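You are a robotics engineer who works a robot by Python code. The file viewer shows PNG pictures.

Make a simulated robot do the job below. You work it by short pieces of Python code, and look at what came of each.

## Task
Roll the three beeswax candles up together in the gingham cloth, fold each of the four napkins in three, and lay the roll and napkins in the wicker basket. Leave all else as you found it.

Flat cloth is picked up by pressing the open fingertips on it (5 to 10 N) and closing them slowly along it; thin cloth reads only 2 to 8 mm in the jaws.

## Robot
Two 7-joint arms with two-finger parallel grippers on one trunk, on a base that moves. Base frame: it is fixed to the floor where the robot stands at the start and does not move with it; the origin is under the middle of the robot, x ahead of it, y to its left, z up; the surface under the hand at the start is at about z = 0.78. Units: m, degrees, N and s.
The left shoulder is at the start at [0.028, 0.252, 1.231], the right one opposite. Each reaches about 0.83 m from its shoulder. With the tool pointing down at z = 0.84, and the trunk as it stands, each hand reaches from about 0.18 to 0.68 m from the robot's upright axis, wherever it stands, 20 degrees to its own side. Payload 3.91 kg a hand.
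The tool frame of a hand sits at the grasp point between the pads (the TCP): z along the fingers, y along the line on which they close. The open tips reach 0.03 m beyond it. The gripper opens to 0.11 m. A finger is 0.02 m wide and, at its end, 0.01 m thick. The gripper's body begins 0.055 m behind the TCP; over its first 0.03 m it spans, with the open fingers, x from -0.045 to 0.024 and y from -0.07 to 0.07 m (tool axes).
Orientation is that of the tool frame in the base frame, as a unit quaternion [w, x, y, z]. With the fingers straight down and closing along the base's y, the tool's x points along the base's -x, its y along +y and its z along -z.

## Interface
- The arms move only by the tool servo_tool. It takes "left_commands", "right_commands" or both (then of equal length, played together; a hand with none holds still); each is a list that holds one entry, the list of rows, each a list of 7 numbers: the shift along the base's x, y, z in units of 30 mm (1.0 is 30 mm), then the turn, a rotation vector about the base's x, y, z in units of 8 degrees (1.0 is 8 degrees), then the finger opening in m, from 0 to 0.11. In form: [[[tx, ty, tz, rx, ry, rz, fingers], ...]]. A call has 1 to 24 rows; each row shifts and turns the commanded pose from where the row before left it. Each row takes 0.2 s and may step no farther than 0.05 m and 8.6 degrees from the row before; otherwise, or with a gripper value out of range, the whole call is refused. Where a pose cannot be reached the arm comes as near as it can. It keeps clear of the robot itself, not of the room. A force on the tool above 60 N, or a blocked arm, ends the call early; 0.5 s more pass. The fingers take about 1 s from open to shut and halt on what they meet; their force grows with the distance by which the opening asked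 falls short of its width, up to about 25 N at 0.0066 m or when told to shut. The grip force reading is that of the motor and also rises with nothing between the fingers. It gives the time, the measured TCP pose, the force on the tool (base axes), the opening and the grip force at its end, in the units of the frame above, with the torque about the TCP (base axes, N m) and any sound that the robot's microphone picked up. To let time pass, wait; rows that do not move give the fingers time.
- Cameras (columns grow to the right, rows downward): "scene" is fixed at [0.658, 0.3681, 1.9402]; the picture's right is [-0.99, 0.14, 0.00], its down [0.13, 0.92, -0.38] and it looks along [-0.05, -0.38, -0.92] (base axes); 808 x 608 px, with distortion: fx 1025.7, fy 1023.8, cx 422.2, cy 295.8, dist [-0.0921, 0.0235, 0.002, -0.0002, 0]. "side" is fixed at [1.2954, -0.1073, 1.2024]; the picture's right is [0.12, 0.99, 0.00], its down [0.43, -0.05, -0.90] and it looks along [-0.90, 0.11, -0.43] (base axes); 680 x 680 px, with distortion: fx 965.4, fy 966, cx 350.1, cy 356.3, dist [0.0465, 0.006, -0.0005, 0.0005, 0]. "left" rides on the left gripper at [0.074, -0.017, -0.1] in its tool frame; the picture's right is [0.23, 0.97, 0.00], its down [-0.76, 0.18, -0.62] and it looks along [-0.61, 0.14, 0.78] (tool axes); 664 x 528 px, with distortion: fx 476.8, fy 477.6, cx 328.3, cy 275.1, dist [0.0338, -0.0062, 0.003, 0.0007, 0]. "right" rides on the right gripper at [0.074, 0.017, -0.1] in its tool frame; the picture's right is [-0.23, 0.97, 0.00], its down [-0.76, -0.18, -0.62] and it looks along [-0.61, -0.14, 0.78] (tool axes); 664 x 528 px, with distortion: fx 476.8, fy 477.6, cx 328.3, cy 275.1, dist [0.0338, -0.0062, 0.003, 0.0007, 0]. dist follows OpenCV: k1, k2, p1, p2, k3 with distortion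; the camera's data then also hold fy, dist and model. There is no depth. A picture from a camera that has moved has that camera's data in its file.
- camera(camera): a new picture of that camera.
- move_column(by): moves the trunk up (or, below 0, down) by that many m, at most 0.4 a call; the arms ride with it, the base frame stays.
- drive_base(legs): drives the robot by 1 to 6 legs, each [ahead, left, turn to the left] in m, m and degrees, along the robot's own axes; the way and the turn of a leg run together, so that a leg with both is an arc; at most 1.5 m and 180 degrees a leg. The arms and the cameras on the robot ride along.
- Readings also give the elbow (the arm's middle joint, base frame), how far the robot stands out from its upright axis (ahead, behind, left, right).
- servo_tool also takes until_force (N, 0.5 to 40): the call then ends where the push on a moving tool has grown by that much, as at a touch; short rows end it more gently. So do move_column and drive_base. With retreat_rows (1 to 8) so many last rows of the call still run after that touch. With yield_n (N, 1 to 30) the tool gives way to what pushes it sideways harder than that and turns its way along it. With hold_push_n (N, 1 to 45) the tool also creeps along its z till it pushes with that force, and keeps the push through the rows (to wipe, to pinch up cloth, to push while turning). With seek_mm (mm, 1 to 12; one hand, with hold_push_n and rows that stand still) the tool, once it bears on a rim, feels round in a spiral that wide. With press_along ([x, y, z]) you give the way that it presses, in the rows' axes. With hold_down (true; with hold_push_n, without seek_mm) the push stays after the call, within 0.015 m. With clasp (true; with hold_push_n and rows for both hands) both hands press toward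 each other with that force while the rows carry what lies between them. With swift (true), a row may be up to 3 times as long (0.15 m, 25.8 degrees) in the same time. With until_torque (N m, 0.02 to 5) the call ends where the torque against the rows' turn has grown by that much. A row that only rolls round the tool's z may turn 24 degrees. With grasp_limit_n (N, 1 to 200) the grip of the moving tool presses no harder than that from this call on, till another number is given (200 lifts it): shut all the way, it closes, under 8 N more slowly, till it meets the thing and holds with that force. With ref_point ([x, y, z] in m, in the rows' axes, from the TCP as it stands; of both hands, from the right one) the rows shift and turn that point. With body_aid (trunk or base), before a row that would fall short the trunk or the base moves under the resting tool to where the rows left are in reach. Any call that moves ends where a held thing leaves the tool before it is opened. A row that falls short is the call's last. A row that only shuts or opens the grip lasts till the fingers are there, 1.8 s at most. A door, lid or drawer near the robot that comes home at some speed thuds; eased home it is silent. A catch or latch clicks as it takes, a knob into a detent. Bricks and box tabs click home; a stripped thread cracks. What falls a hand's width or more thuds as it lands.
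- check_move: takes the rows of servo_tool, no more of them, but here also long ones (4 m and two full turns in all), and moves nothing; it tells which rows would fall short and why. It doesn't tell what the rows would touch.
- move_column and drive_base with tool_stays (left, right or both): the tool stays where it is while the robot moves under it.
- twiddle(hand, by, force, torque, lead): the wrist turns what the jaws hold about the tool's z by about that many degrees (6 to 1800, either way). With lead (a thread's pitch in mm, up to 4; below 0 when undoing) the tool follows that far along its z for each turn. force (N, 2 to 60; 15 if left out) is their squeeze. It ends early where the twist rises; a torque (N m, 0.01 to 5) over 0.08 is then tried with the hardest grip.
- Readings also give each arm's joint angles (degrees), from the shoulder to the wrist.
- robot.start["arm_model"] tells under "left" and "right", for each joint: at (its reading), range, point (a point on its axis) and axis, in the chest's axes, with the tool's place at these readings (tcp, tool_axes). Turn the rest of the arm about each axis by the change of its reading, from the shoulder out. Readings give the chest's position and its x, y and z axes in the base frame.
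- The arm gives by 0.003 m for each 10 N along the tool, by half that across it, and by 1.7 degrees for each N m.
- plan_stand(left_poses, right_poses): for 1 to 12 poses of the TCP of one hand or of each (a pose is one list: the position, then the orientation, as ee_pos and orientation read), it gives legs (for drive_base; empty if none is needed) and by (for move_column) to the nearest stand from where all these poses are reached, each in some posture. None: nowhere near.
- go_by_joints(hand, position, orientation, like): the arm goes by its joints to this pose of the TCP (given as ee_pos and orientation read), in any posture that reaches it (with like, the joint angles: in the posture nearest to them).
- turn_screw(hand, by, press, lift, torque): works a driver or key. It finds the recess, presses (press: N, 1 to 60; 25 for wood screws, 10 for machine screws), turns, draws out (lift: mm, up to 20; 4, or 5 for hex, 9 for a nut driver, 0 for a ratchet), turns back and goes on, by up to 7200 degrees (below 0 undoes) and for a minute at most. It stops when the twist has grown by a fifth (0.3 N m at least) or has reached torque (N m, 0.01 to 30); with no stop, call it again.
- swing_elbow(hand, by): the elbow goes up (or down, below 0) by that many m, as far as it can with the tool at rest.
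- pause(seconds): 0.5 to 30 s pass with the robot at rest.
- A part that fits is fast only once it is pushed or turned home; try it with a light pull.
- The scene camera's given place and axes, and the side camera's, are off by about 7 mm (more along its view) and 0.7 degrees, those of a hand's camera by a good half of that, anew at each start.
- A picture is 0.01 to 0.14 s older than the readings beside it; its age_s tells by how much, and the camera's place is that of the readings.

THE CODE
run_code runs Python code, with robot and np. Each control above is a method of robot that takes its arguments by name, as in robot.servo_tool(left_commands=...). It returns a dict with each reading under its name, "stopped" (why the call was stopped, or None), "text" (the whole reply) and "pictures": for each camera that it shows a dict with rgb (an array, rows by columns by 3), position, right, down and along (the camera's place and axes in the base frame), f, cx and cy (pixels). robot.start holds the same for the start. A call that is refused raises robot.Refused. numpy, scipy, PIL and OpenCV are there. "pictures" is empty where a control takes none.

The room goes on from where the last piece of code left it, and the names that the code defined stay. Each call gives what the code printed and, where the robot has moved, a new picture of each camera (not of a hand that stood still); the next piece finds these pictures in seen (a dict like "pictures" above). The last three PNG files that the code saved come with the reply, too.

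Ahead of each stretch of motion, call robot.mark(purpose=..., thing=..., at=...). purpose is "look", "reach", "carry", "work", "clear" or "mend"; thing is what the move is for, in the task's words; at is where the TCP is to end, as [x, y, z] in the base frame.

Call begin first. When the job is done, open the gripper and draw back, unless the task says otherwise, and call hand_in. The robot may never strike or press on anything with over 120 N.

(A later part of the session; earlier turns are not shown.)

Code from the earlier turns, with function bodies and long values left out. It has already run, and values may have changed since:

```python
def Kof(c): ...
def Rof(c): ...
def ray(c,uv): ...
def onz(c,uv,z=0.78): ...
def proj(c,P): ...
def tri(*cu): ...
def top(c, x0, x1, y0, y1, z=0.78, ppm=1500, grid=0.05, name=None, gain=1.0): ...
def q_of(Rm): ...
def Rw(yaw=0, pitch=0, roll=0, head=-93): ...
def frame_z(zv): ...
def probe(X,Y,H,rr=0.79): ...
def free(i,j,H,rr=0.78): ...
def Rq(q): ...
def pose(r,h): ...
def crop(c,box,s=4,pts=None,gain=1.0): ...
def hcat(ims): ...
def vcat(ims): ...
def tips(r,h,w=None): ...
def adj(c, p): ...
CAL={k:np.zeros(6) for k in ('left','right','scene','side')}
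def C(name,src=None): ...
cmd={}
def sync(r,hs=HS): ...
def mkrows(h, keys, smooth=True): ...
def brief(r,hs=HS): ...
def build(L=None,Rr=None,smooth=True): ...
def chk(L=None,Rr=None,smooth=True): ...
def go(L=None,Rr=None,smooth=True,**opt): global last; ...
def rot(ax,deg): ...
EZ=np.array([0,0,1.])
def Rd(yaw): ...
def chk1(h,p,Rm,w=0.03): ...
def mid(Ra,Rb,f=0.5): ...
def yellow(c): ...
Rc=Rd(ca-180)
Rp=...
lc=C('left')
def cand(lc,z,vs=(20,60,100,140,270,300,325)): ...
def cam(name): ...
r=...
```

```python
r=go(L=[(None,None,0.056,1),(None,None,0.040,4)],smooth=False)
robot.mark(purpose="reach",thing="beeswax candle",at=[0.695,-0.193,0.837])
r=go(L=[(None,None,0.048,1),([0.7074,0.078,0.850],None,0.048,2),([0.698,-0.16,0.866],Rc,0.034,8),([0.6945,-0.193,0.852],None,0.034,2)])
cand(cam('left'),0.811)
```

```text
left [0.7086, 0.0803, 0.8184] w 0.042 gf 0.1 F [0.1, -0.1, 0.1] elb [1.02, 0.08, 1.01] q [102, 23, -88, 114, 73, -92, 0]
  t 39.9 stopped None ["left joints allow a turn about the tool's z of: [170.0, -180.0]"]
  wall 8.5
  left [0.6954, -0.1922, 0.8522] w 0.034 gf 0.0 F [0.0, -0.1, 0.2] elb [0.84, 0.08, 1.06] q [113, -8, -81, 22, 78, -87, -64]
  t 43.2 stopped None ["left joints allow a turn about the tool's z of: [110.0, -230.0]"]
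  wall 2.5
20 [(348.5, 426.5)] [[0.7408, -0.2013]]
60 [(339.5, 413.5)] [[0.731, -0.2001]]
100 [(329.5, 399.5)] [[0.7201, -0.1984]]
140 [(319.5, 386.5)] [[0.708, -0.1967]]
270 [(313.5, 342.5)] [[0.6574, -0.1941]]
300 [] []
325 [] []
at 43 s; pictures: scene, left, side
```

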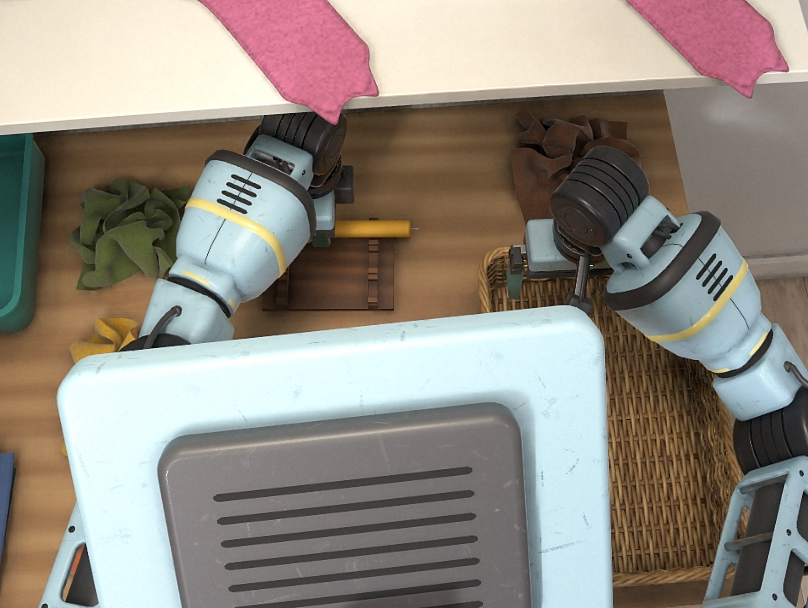

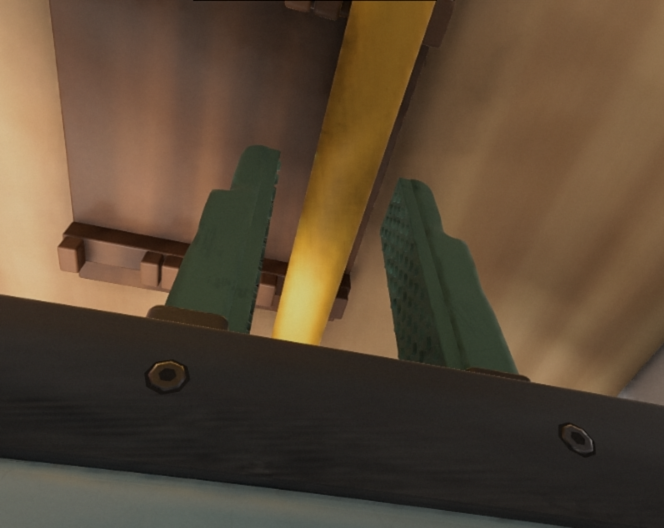

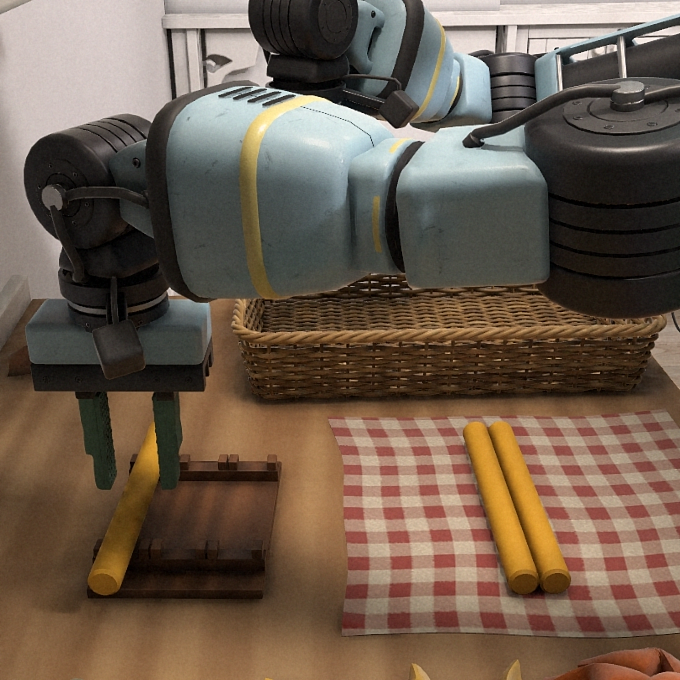

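```python
r=go(L=[([0.6942,-0.1950,0.8362],Rc,0.034,2),(None,None,0.0,1)],smooth=False)
if 0.015<r['left_gripper_width']<0.025:
    robot.mark(purpose="carry",thing="beeswax candle",at=[0.7074,0.080,0.838])
    r=go(L=[([0.695,-0.190,0.862],None,None,2),([0.7065,0.05,0.862],Rp,None,8),([0.7074,0.080,0.843],None,None,3)])
    sd=cam('side'); crop(sd,(440,400,620,620),5,None,1.4).save('a.png')
```

```text
off left [1.7 1.1 0.1] 0.5
  left [0.6959, -0.1939, 0.8363] w 0.0202 gf 12.0 F [0.0, -0.1, 0.2] elb [0.81, 0.09, 1.06] q [112, -14, -84, 8, 81, -84, -71]
  t 45.5 stopped None ["left joints allow a turn about the tool's z of: [100.0, -240.0]"]
  wall 1.9
  left [0.7086, 0.0809, 0.8432] w 0.0202 gf 12.6 F [0.1, -0.1, -0.4] elb [1.02, 0.08, 1.02] q [104, 23, -86, 114, 76, -94, 1]
  t 48.4 stopped None ["left joints allow a turn about the tool's z of: [170.0, -180.0]"]
  wall 3.7
at 48 s; pictures: scene, left, side, a.png
```

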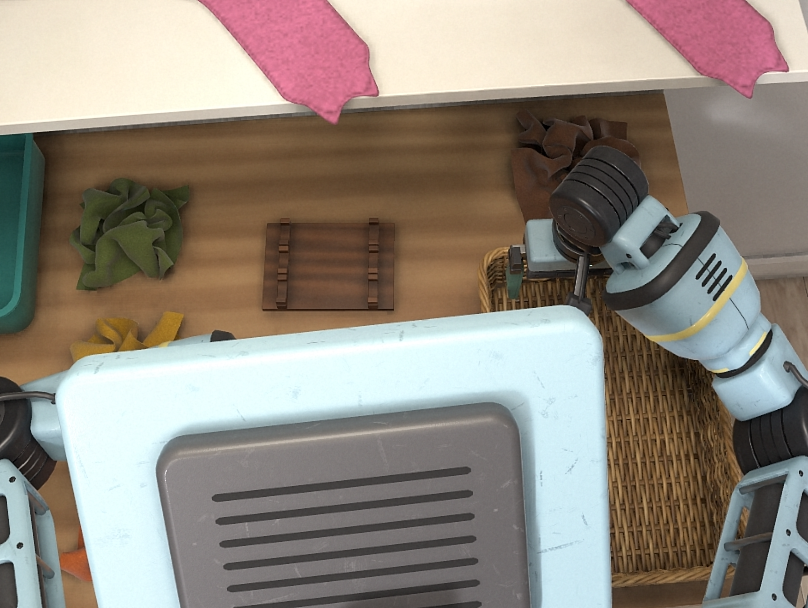

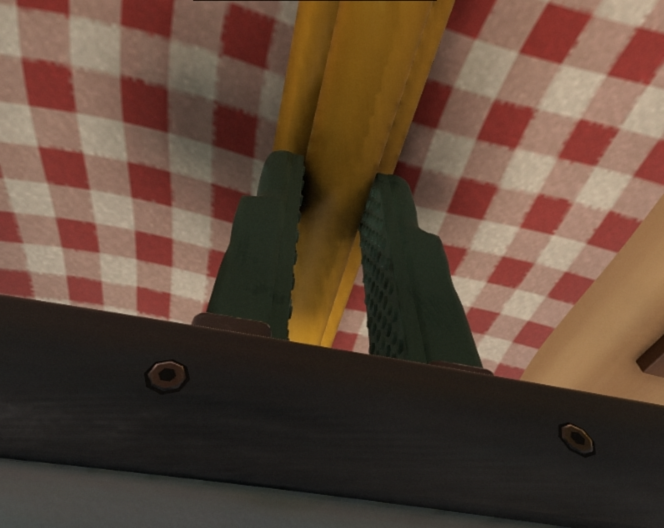

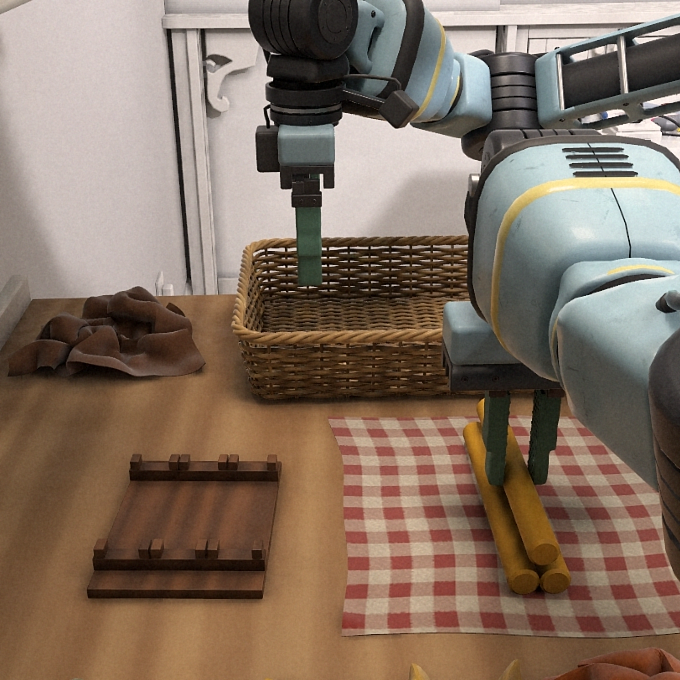

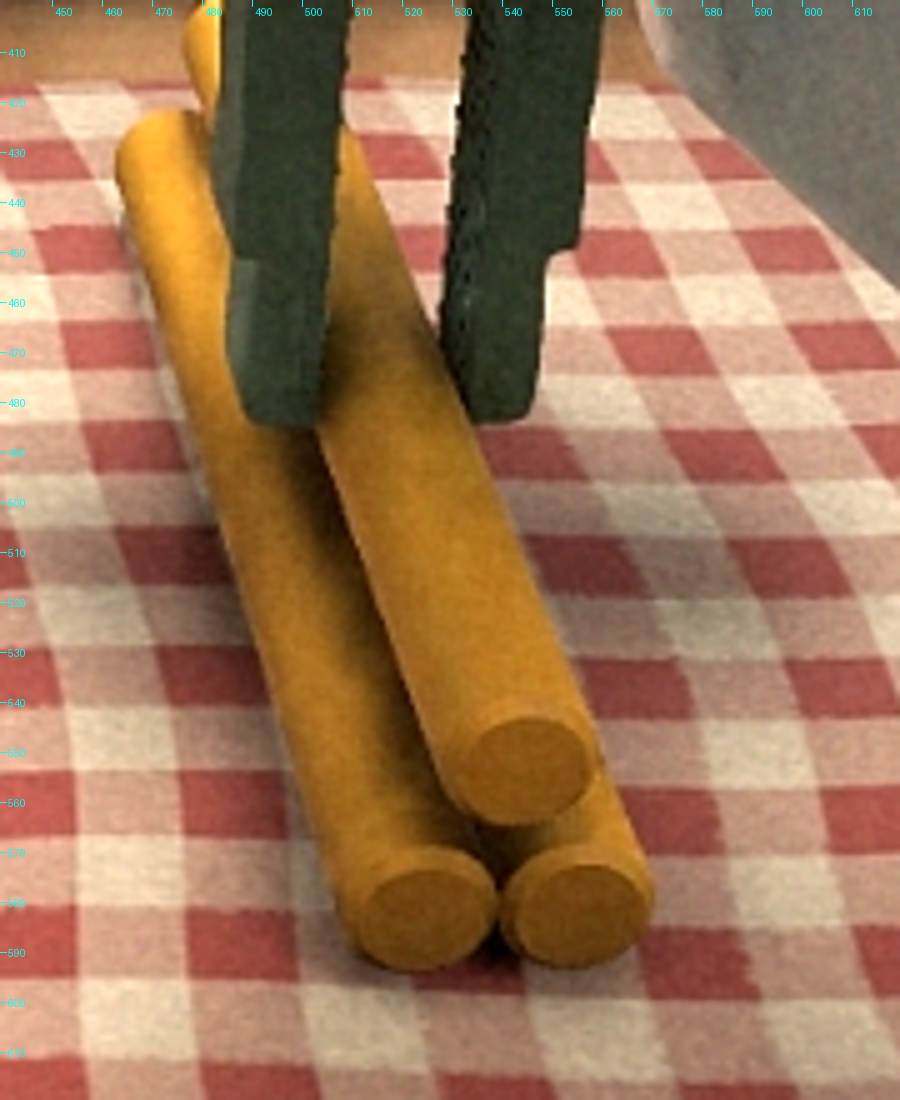

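```python
r=go(L=[([0.7074,0.0797,0.8372],None,None,3),(None,None,None,1),(None,None,0.026,1)],smooth=False)
robot.mark(purpose="clear",thing="beeswax candle",at=[0.78,0.02,0.87])
r=go(L=[([0.7074,0.0797,0.860],None,0.028,2),([0.785,0.0,0.872],None,0.04,4)])
sd=cam('side'); crop(sd,(440,400,620,620),4,None,1.4).save('a.png')
```

```text
left [0.7087, 0.0799, 0.8374] w 0.0262 gf 0.2 F [0.0, 0.0, 0.1] elb [1.02, 0.08, 1.01] q [104, 23, -86, 114, 75, -94, 1]
  t 49.7 stopped None ["left joints allow a turn about the tool's z of: [170.0, -180.0]"]
  wall 3.5
  off left [ 2.2 -0.   0. ] 0.4
  left [0.7872, -0.0, 0.872] w 0.0401 gf 0.2 F [0.2, -0.3, -0.2] elb [1.08, 0.1, 1.04] q [108, 34, -82, 108, 81, -94, -17]
  t 51.4 stopped None ["left joints allow a turn about the tool's z of: [150.0, -190.0]"]
  wall 1.1
at 51 s; pictures: scene, left, side, a.png
```

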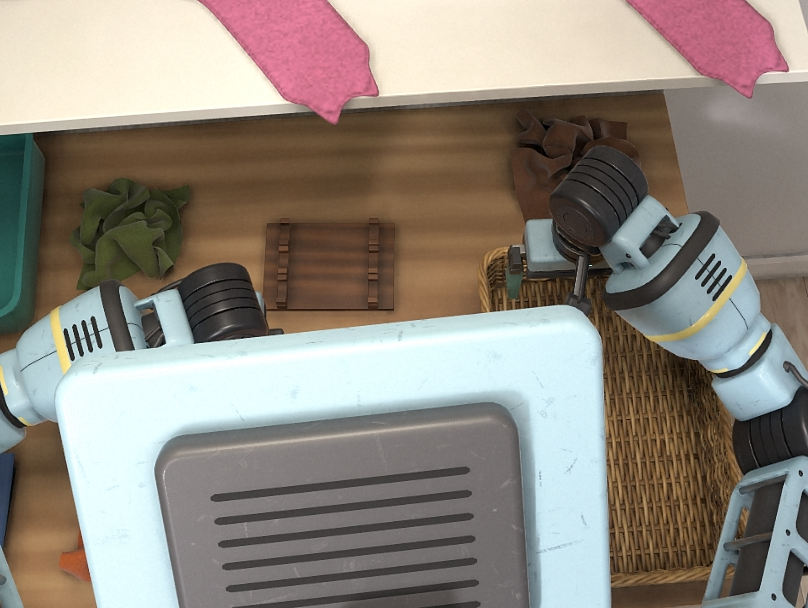

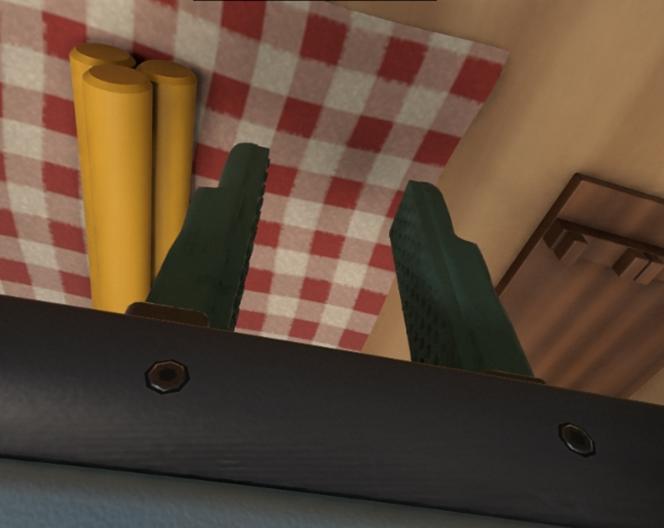

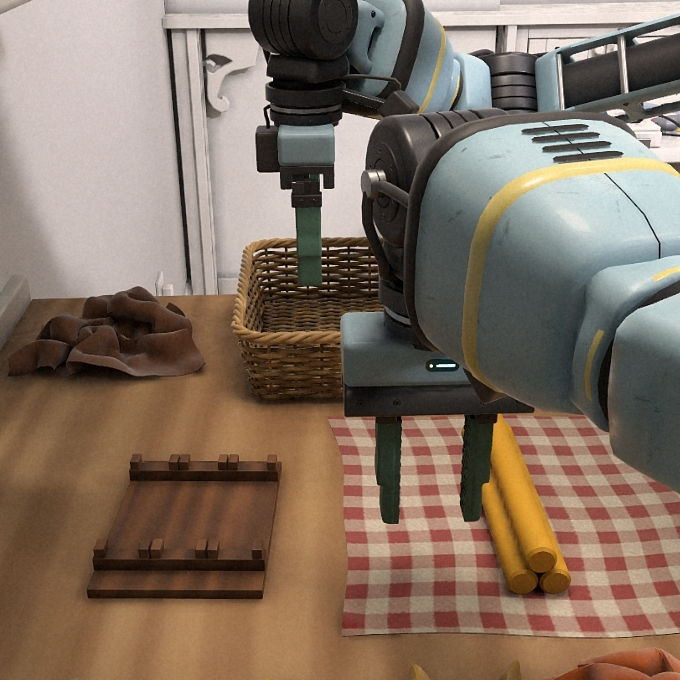

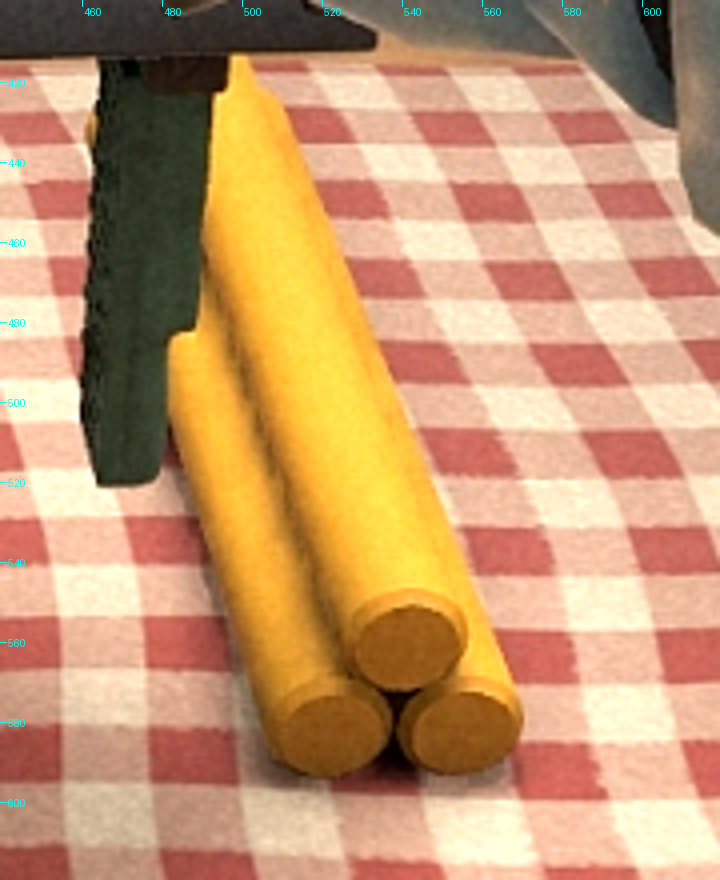

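```python
robot.mark(purpose="reach",thing="gingham cloth",at=[0.79,-0.035,0.815])
r=robot.move_column(by=0.15,tool_stays='both'); last=r; print(r['text']); sync(r)
```

```text
time_s: 54.3
left_ee_pos: [0.7861, 0.0009, 0.8704]
left_orientation: [0.0, 0.999, -0.038, -0.001]
left_contact_force: [-0.1, -0.2, 0.2]
left_wrist_torque: [0.03, 0.01, -0.03]
left_gripper_width: 0.0401
left_finger_force: 0.0
left_joint angles: [78.0, 24.6, -96.1, 80.0, 74.9, -73.5, -31.3]
left_elbow: [1.0348, 0.1589, 1.1549]
right_ee_pos: [0.4333, -0.0483, 0.9143]
right_orientation: [-0.005, 0.735, 0.678, 0.003]
right_contact_force: [-0.2, 0.1, 0.6]
right_wrist_torque: [-0.01, -0.01, 0.0]
right_gripper_width: 0.11
right_finger_force: 0.0
right_joint angles: [67.6, 24.0, -62.4, 63.5, 60.0, -90.9, 32.9]
right_elbow: [0.312, 0.2331, 1.1178]
trunk travel left (down, up): [-0.514, 0.0]
robot x, y, heading: [0.697, 0.4838, -94.4]
stands out: [0.61, 0.28, 0.44, 0.44]
chest position: [0.6975, 0.5037, 1.2624]
chest axes: [[-0.0795, -0.9895, -0.121], [0.9968, -0.0801, 0.0], [-0.0097, -0.1206, 0.9927]]
stops so far: 1
at 54 s; pictures: scene, side
```

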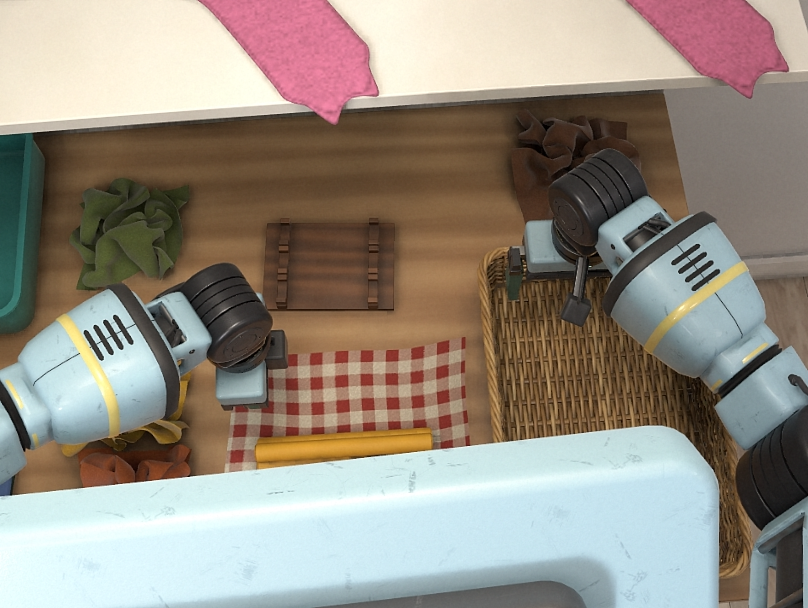

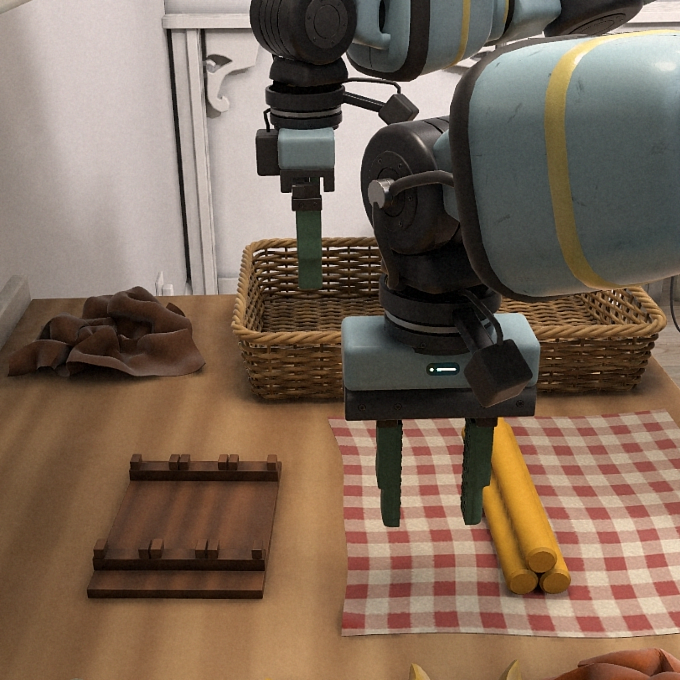

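```python
ZT=0.783
O=np.array([0.7074,0.080,0]); ex=rot(EZ,-4.5)@[1,0,0]; ey=rot(EZ,-4.5)@[0,1,0]
def B(u,v,z): return O+u*ex+v*ey+np.array([0,0,z])
RL=Rd(-4.5-180); RR=Rd(-4.5)
robot.mark(purpose="reach",thing="gingham cloth",at=list(B(-0.085,-0.103,0.813)))
KL=[(B(0.085,-0.106,0.835),RL,0.030,12)]
KR=[([0.58,-0.03,0.905],mid(cmd['right'][1],RR,7/12),0.04,7),(B(-0.085,-0.103,0.835),RR,0.030,5)]
chk(KL,KR); r=go(KL,KR)
lc=cam('left'); rc=cam('right')
hcat([top(lc,0.70,0.86,-0.10,0.05,z=ZT,ppm=4000,grid=0.01,gain=1.3),top(rc,0.53,0.69,-0.10,0.05,z=ZT,ppm=4000,grid=0.01,gain=1.3)]).save('a.png')
```

```text
check: every row is in reach
  off right [ 0.  -0.3  2. ] 0.3
  left [0.7841, -0.0335, 0.8363] w 0.0312 gf 0.0 F [-0.1, 0.0, 0.0] elb [1.0, 0.16, 1.14] q [75, 18, -95, 65, 76, -70, -40]
  right [0.6146, -0.0163, 0.837] w 0.0291 gf 0.1 F [-0.2, -0.1, 0.2] elb [0.42, 0.21, 1.1] q [66, 5, -78, 55, 60, -80, -40]
  t 57.3 stopped None ["left joints allow a turn about the tool's z of: [130.0, -220.0]", "right joints allow a turn about the tool's z of: [230.0, -130.0]"]
  wall 2.0
at 57 s; pictures: scene, right, left, side, a.png
```

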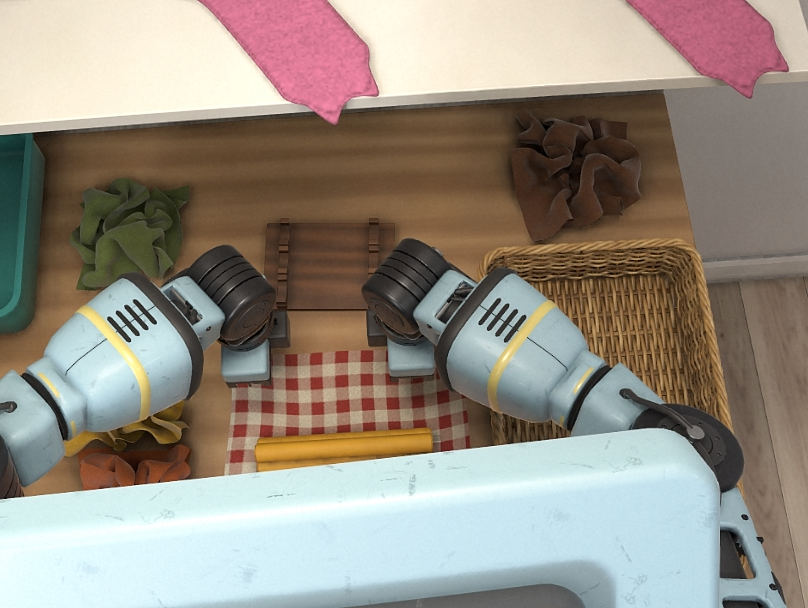

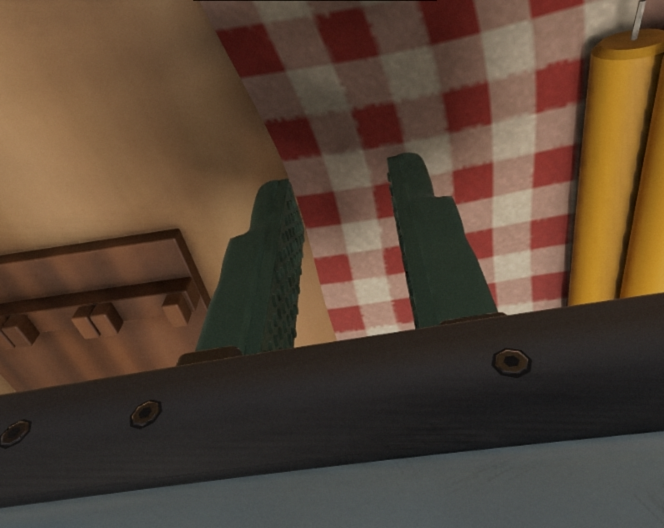

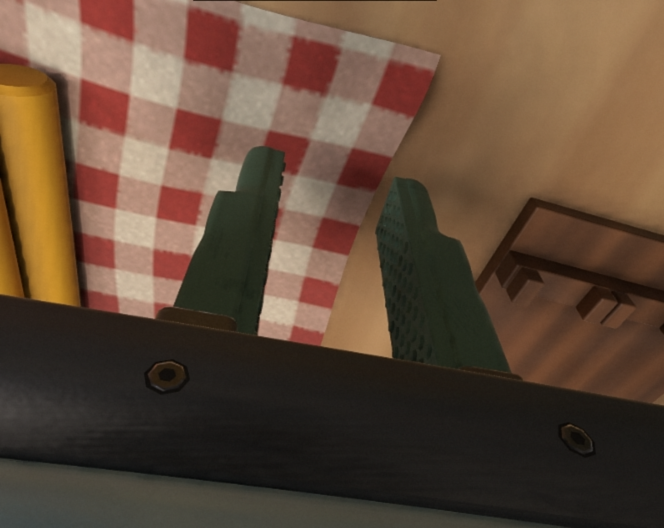

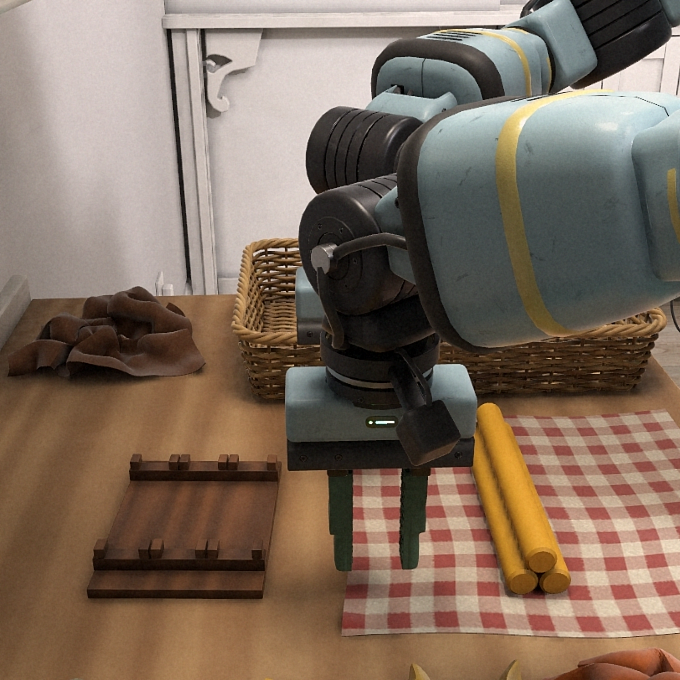

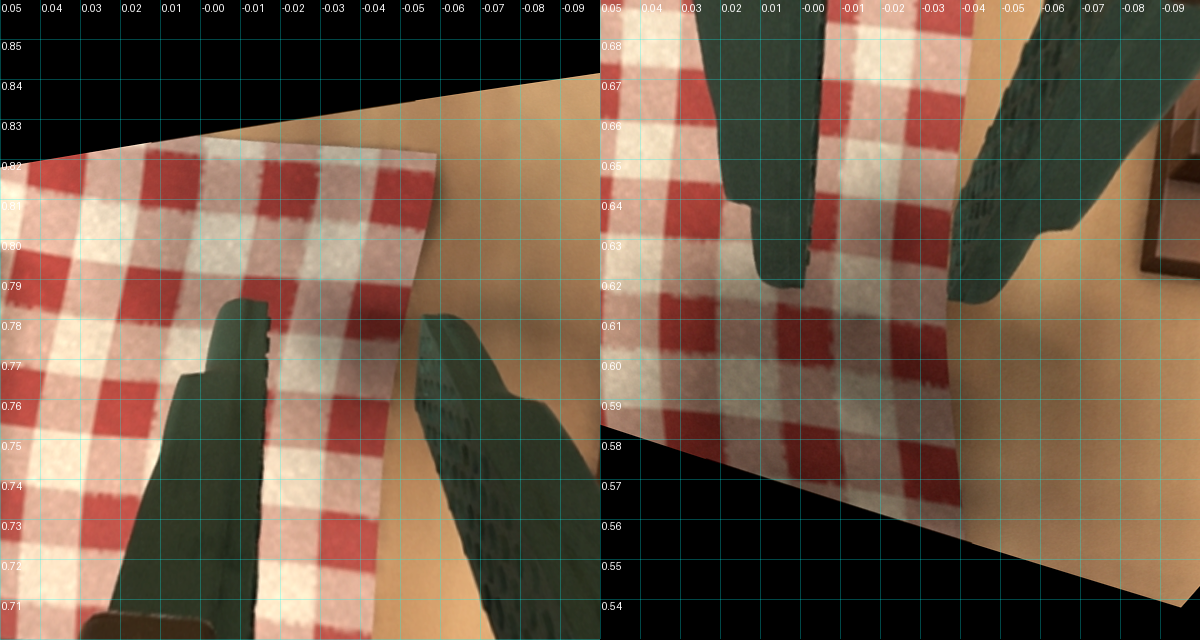

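```python
robot.mark(purpose="reach",thing="gingham cloth",at=list(B(-0.085,-0.10,0.813)))
r=go([(B(0.085,-0.1025,0.8145),None,0.030,2)],[(B(-0.085,-0.1005,0.8145),None,0.030,2)],grasp_limit_n=200)
def pinch_keys(h,shift,n=6,w=None):
    p=cmd[h][0]; return [(None,None,None,3),(p+shift,None,0.0,n),(None,None,0.0,2)]
r=go(pinch_keys('left',0.012*ey),pinch_keys('right',0.012*ey),smooth=False,hold_push_n=6)
```

```text
off left [ 0.6 -1.3  1.7] 0.4
  off right [-0.6 -0.8  2.5] 0.3
  left [0.7847, -0.0302, 0.8162] w 0.0312 gf 0.0 F [-0.1, -0.1, 0.1] elb [0.99, 0.16, 1.13] q [73, 18, -96, 62, 75, -68, -41]
  right [0.6142, -0.0143, 0.817] w 0.0291 gf 0.0 F [-0.2, 0.2, 0.3] elb [0.43, 0.22, 1.09] q [65, 4, -79, 52, 60, -77, -42]
  t 58.2 stopped None ["left joints allow a turn about the tool's z of: [130.0, -220.0]", "right joints allow a turn about the tool's z of: [230.0, -130.0]"]
  wall 0.6
  left [0.785, -0.0189, 0.8104] w 0.0073 gf 11.7 F [0.9, 0.4, 7.2] elb [1.0, 0.16, 1.12] q [72, 19, -96, 65, 73, -68, -39]
  right [0.617, -0.0026, 0.8097] w 0.0031 gf 2.8 F [0.2, -0.9, 3.9] elb [0.42, 0.22, 1.08] q [64, 5, -79, 55, 58, -77, -39]
  t 60.5 stopped None ["left joints allow a turn about the tool's z of: [130.0, -220.0]", "right joints allow a turn about the tool's z of: [230.0, -130.0]"]
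  wall 10.7
at 61 s; pictures: scene, right, left, side
```

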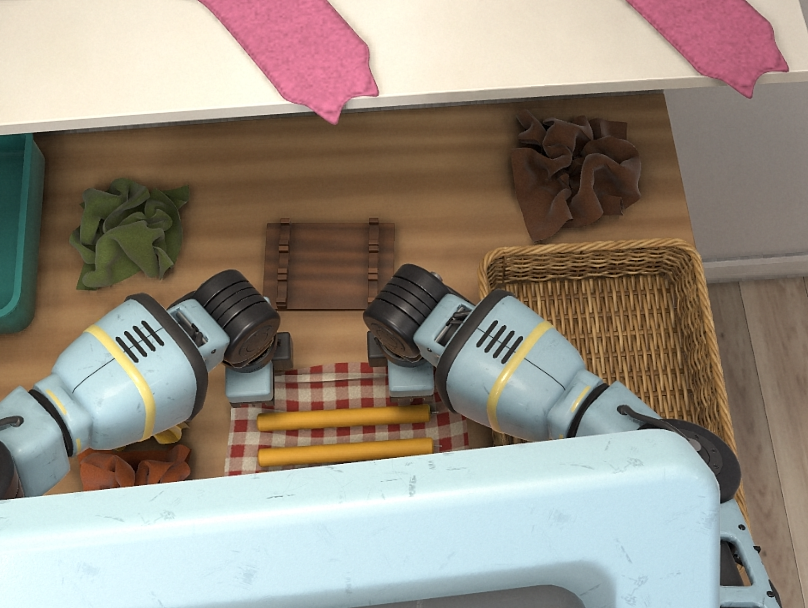

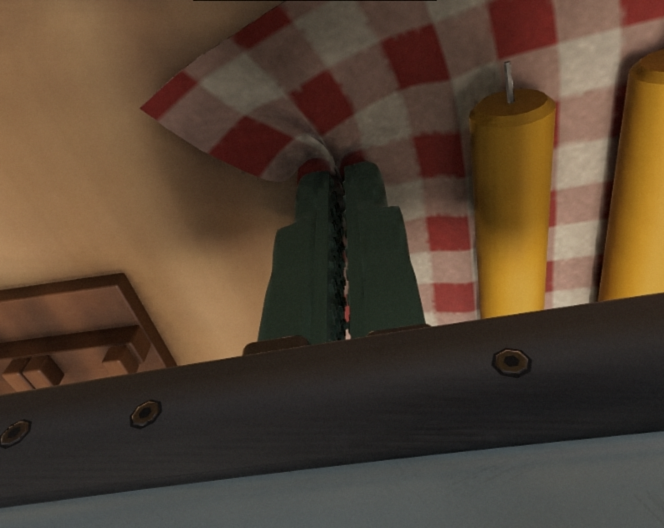

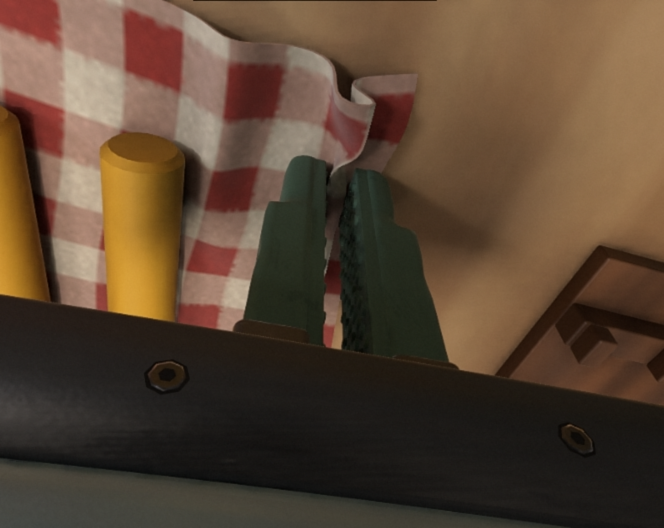

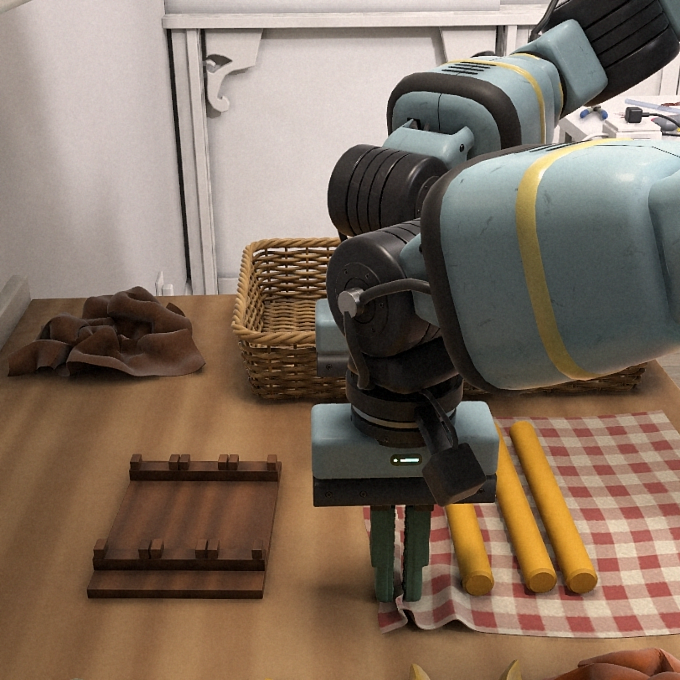

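```python
lc=C('left'); rc=C('right'); sd=C('side')
vcat([hcat([crop(lc,(250,40,450,240),3.5,None,1.8),crop(rc,(230,60,430,260),3.5,None,2.2)]),crop(sd,(350,520,620,650),5,None,1.5)]).save('a.png')
for uv in [(479,583),(542,582),(584,582)]:
    p=onz(sd,uv,0.797); print(p.round(4),((p-O)@ey).round(4))
print(robot.check_move(left_commands=[[[0,0,0,0,0,0,0]]]).keys())
```

```text
[0.8027 0.0359 0.797 ] -0.0364
[0.8063 0.077  0.797 ] 0.0047
[0.8093 0.1041 0.797 ] 0.032
dict_keys(['stopped', 'text', 'every row is in reach', 'pictures'])
at 61 s; pictures: scene, side, a.png
```

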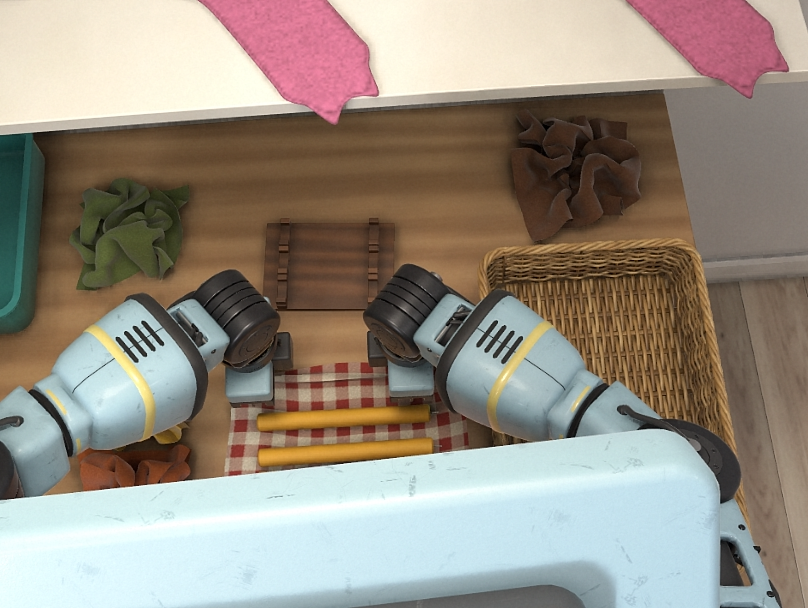

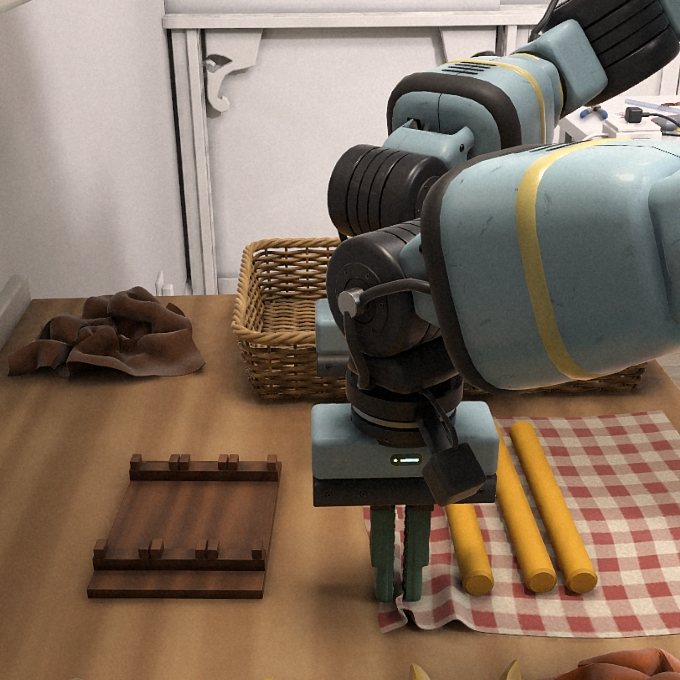

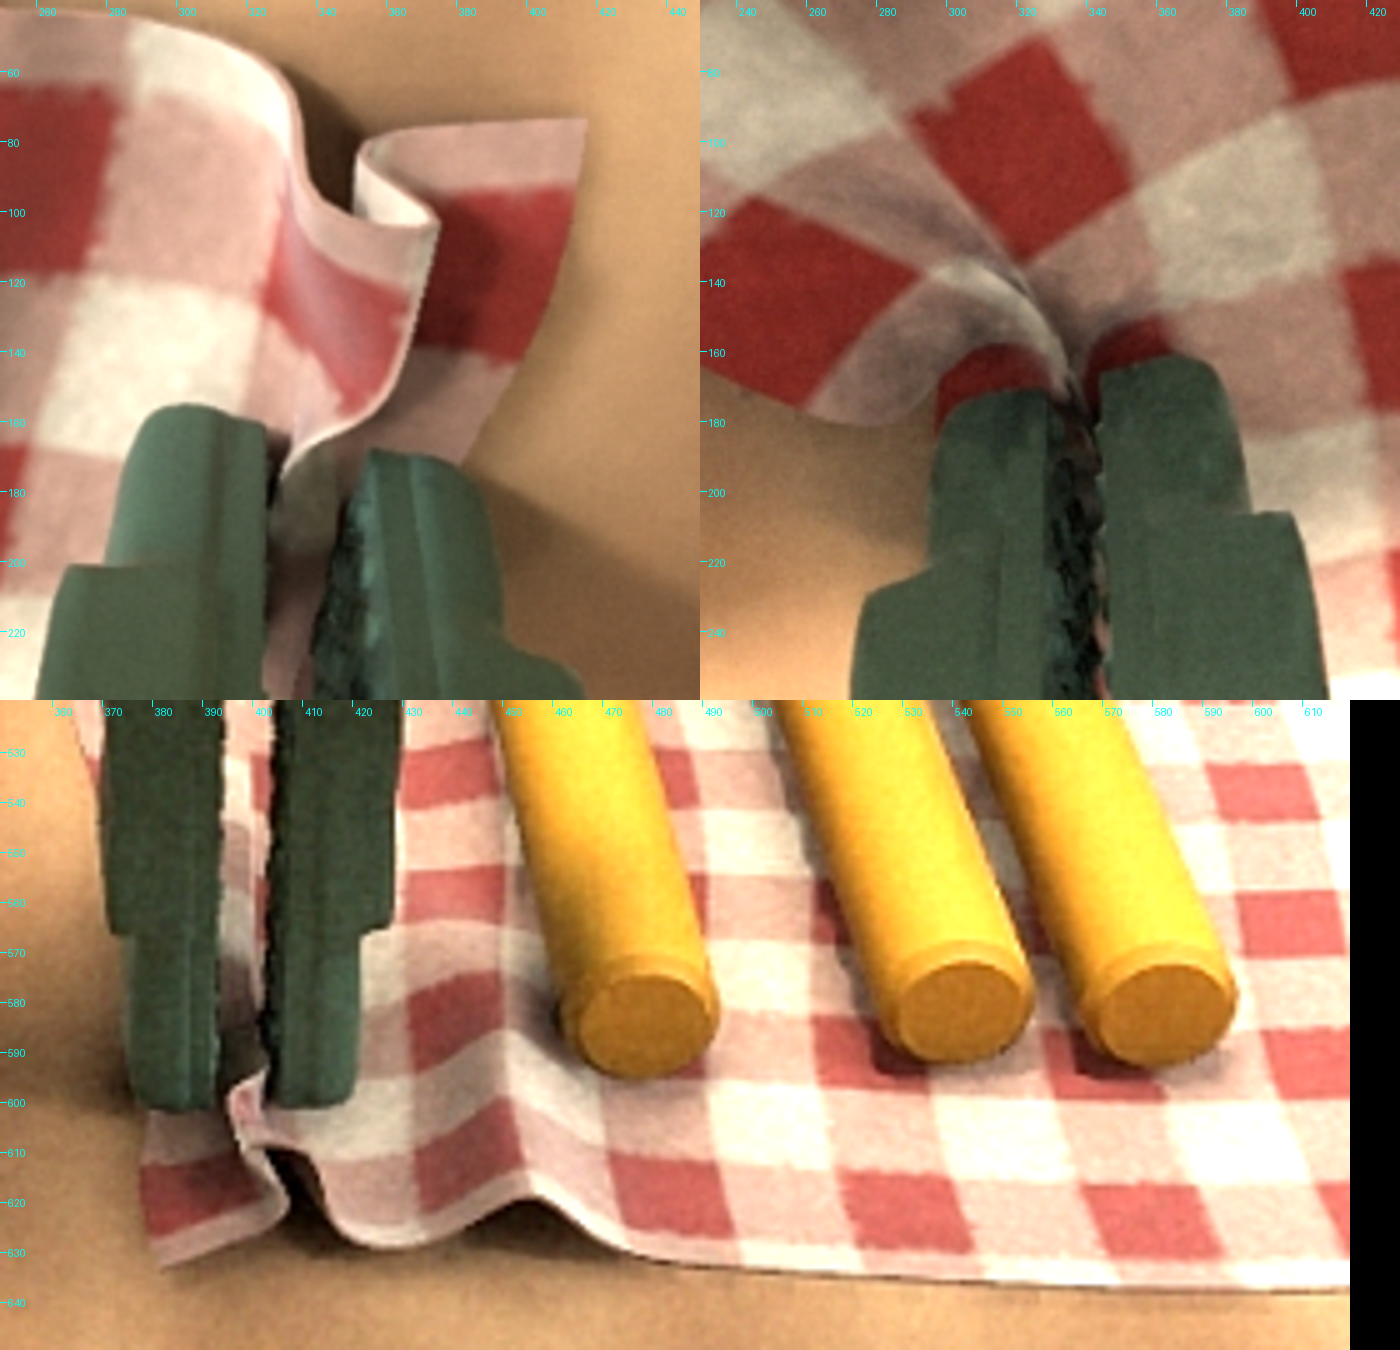

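```python
def tip(p,Rm): return np.array(p)-0.03*Rm[:,2]
def both(vz,u=0.085):
    KL=[];KR=[]
    for v,z,a,w,n in vz:
        for K,s,R0 in ((KL,1,RL),(KR,-1,RR)):
            Rm=rot(ex,-a)@R0; K.append((tip(B(s*u,v,ZT+z),Rm),Rm,w,n))
    return KL,KR
robot.mark(purpose="work",thing="gingham cloth",at=list(B(-0.085,0.055,0.836)))
KL,KR=both([(-0.088,0.004,0,0,2),(-0.076,0.030,8,0,4)])
r=go(KL,KR)
```

```text
off left [-0.6  0.9 -2.2] 0.3
  off right [-1.8  0.4 -2.1] 0.5
  left [0.7859, 0.0026, 0.8405] w 0.0073 gf 11.6 F [-1.7, 0.0, -0.2] elb [1.04, 0.17, 1.14] q [74, 26, -97, 83, 63, -68, -25]
  right [0.6152, 0.0155, 0.8406] w 0.0016 gf 25.4 F [1.8, -0.3, 0.2] elb [0.38, 0.23, 1.08] q [64, 13, -80, 74, 52, -79, -28]
  t 62.2 stopped None ["left joints allow a turn about the tool's z of: [150.0, -250.0]", "right joints allow a turn about the tool's z of: [230.0, -150.0]"]
  wall 9.4
at 62 s; pictures: scene, right, left, side
```

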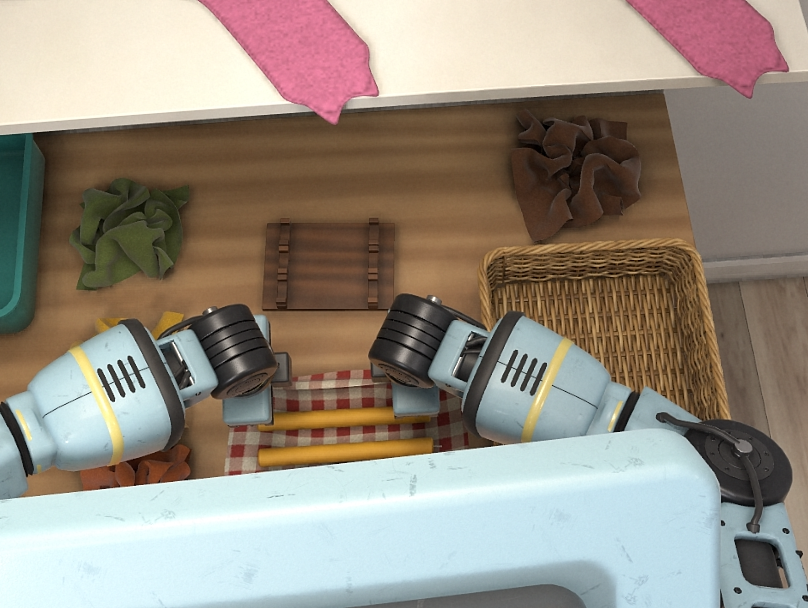

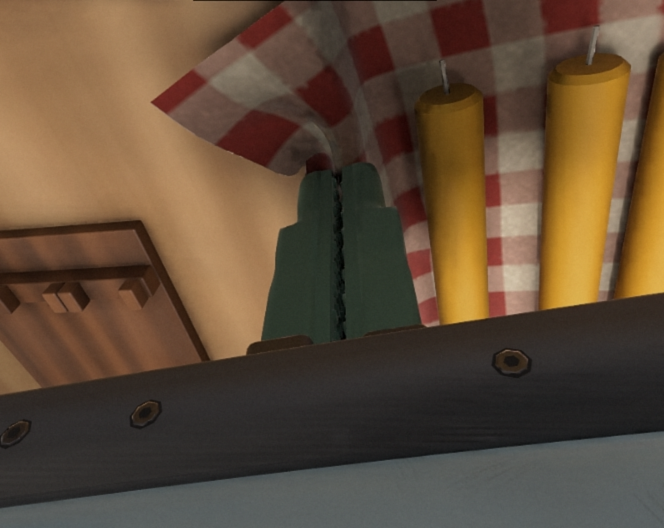

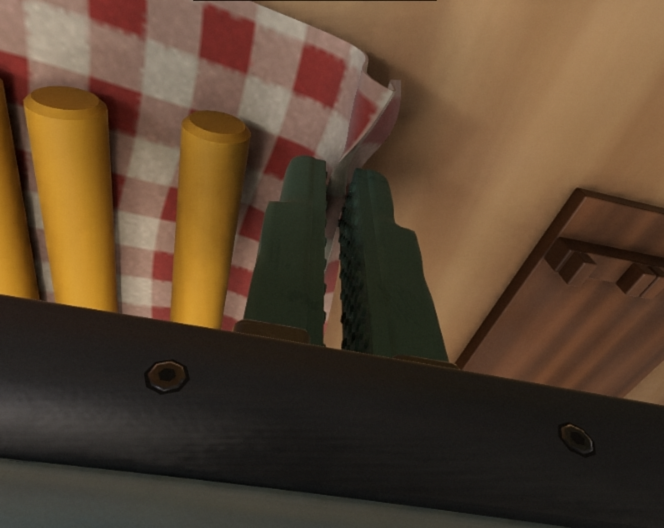

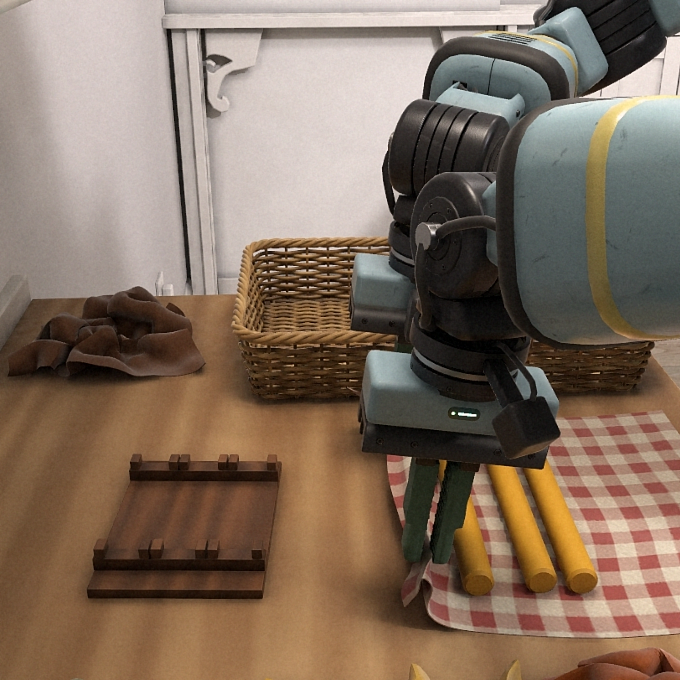

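```python
sync(last)
KL,KR=both([(-0.048,0.056,17,0,4),(-0.012,0.061,28,0,5),(0.018,0.046,38,0,5),(0.032,0.034,44,0,3)],u=0.0835)
chk(KL,KR); r=go(KL,KR)
```

```text
check: every row is in reach
  left [0.7959, 0.1262, 0.8384] w 0.0072 gf 10.7 F [0.9, -0.1, -0.7] elb [1.09, 0.22, 1.09] q [63, 34, -111, 119, 0, -82, 18]
  right [0.6292, 0.1396, 0.8385] w 0.0016 gf 24.6 F [-0.2, -0.1, 0.6] elb [0.34, 0.29, 1.03] q [52, 21, -99, 110, -2, -89, 8]
  t 66.2 stopped None ["left joints allow a turn about the tool's z of: [220.0, -230.0]", "right joints allow a turn about the tool's z of: [170.0, -230.0]"]
  wall 26.0
at 66 s; pictures: scene, right, left, side
```

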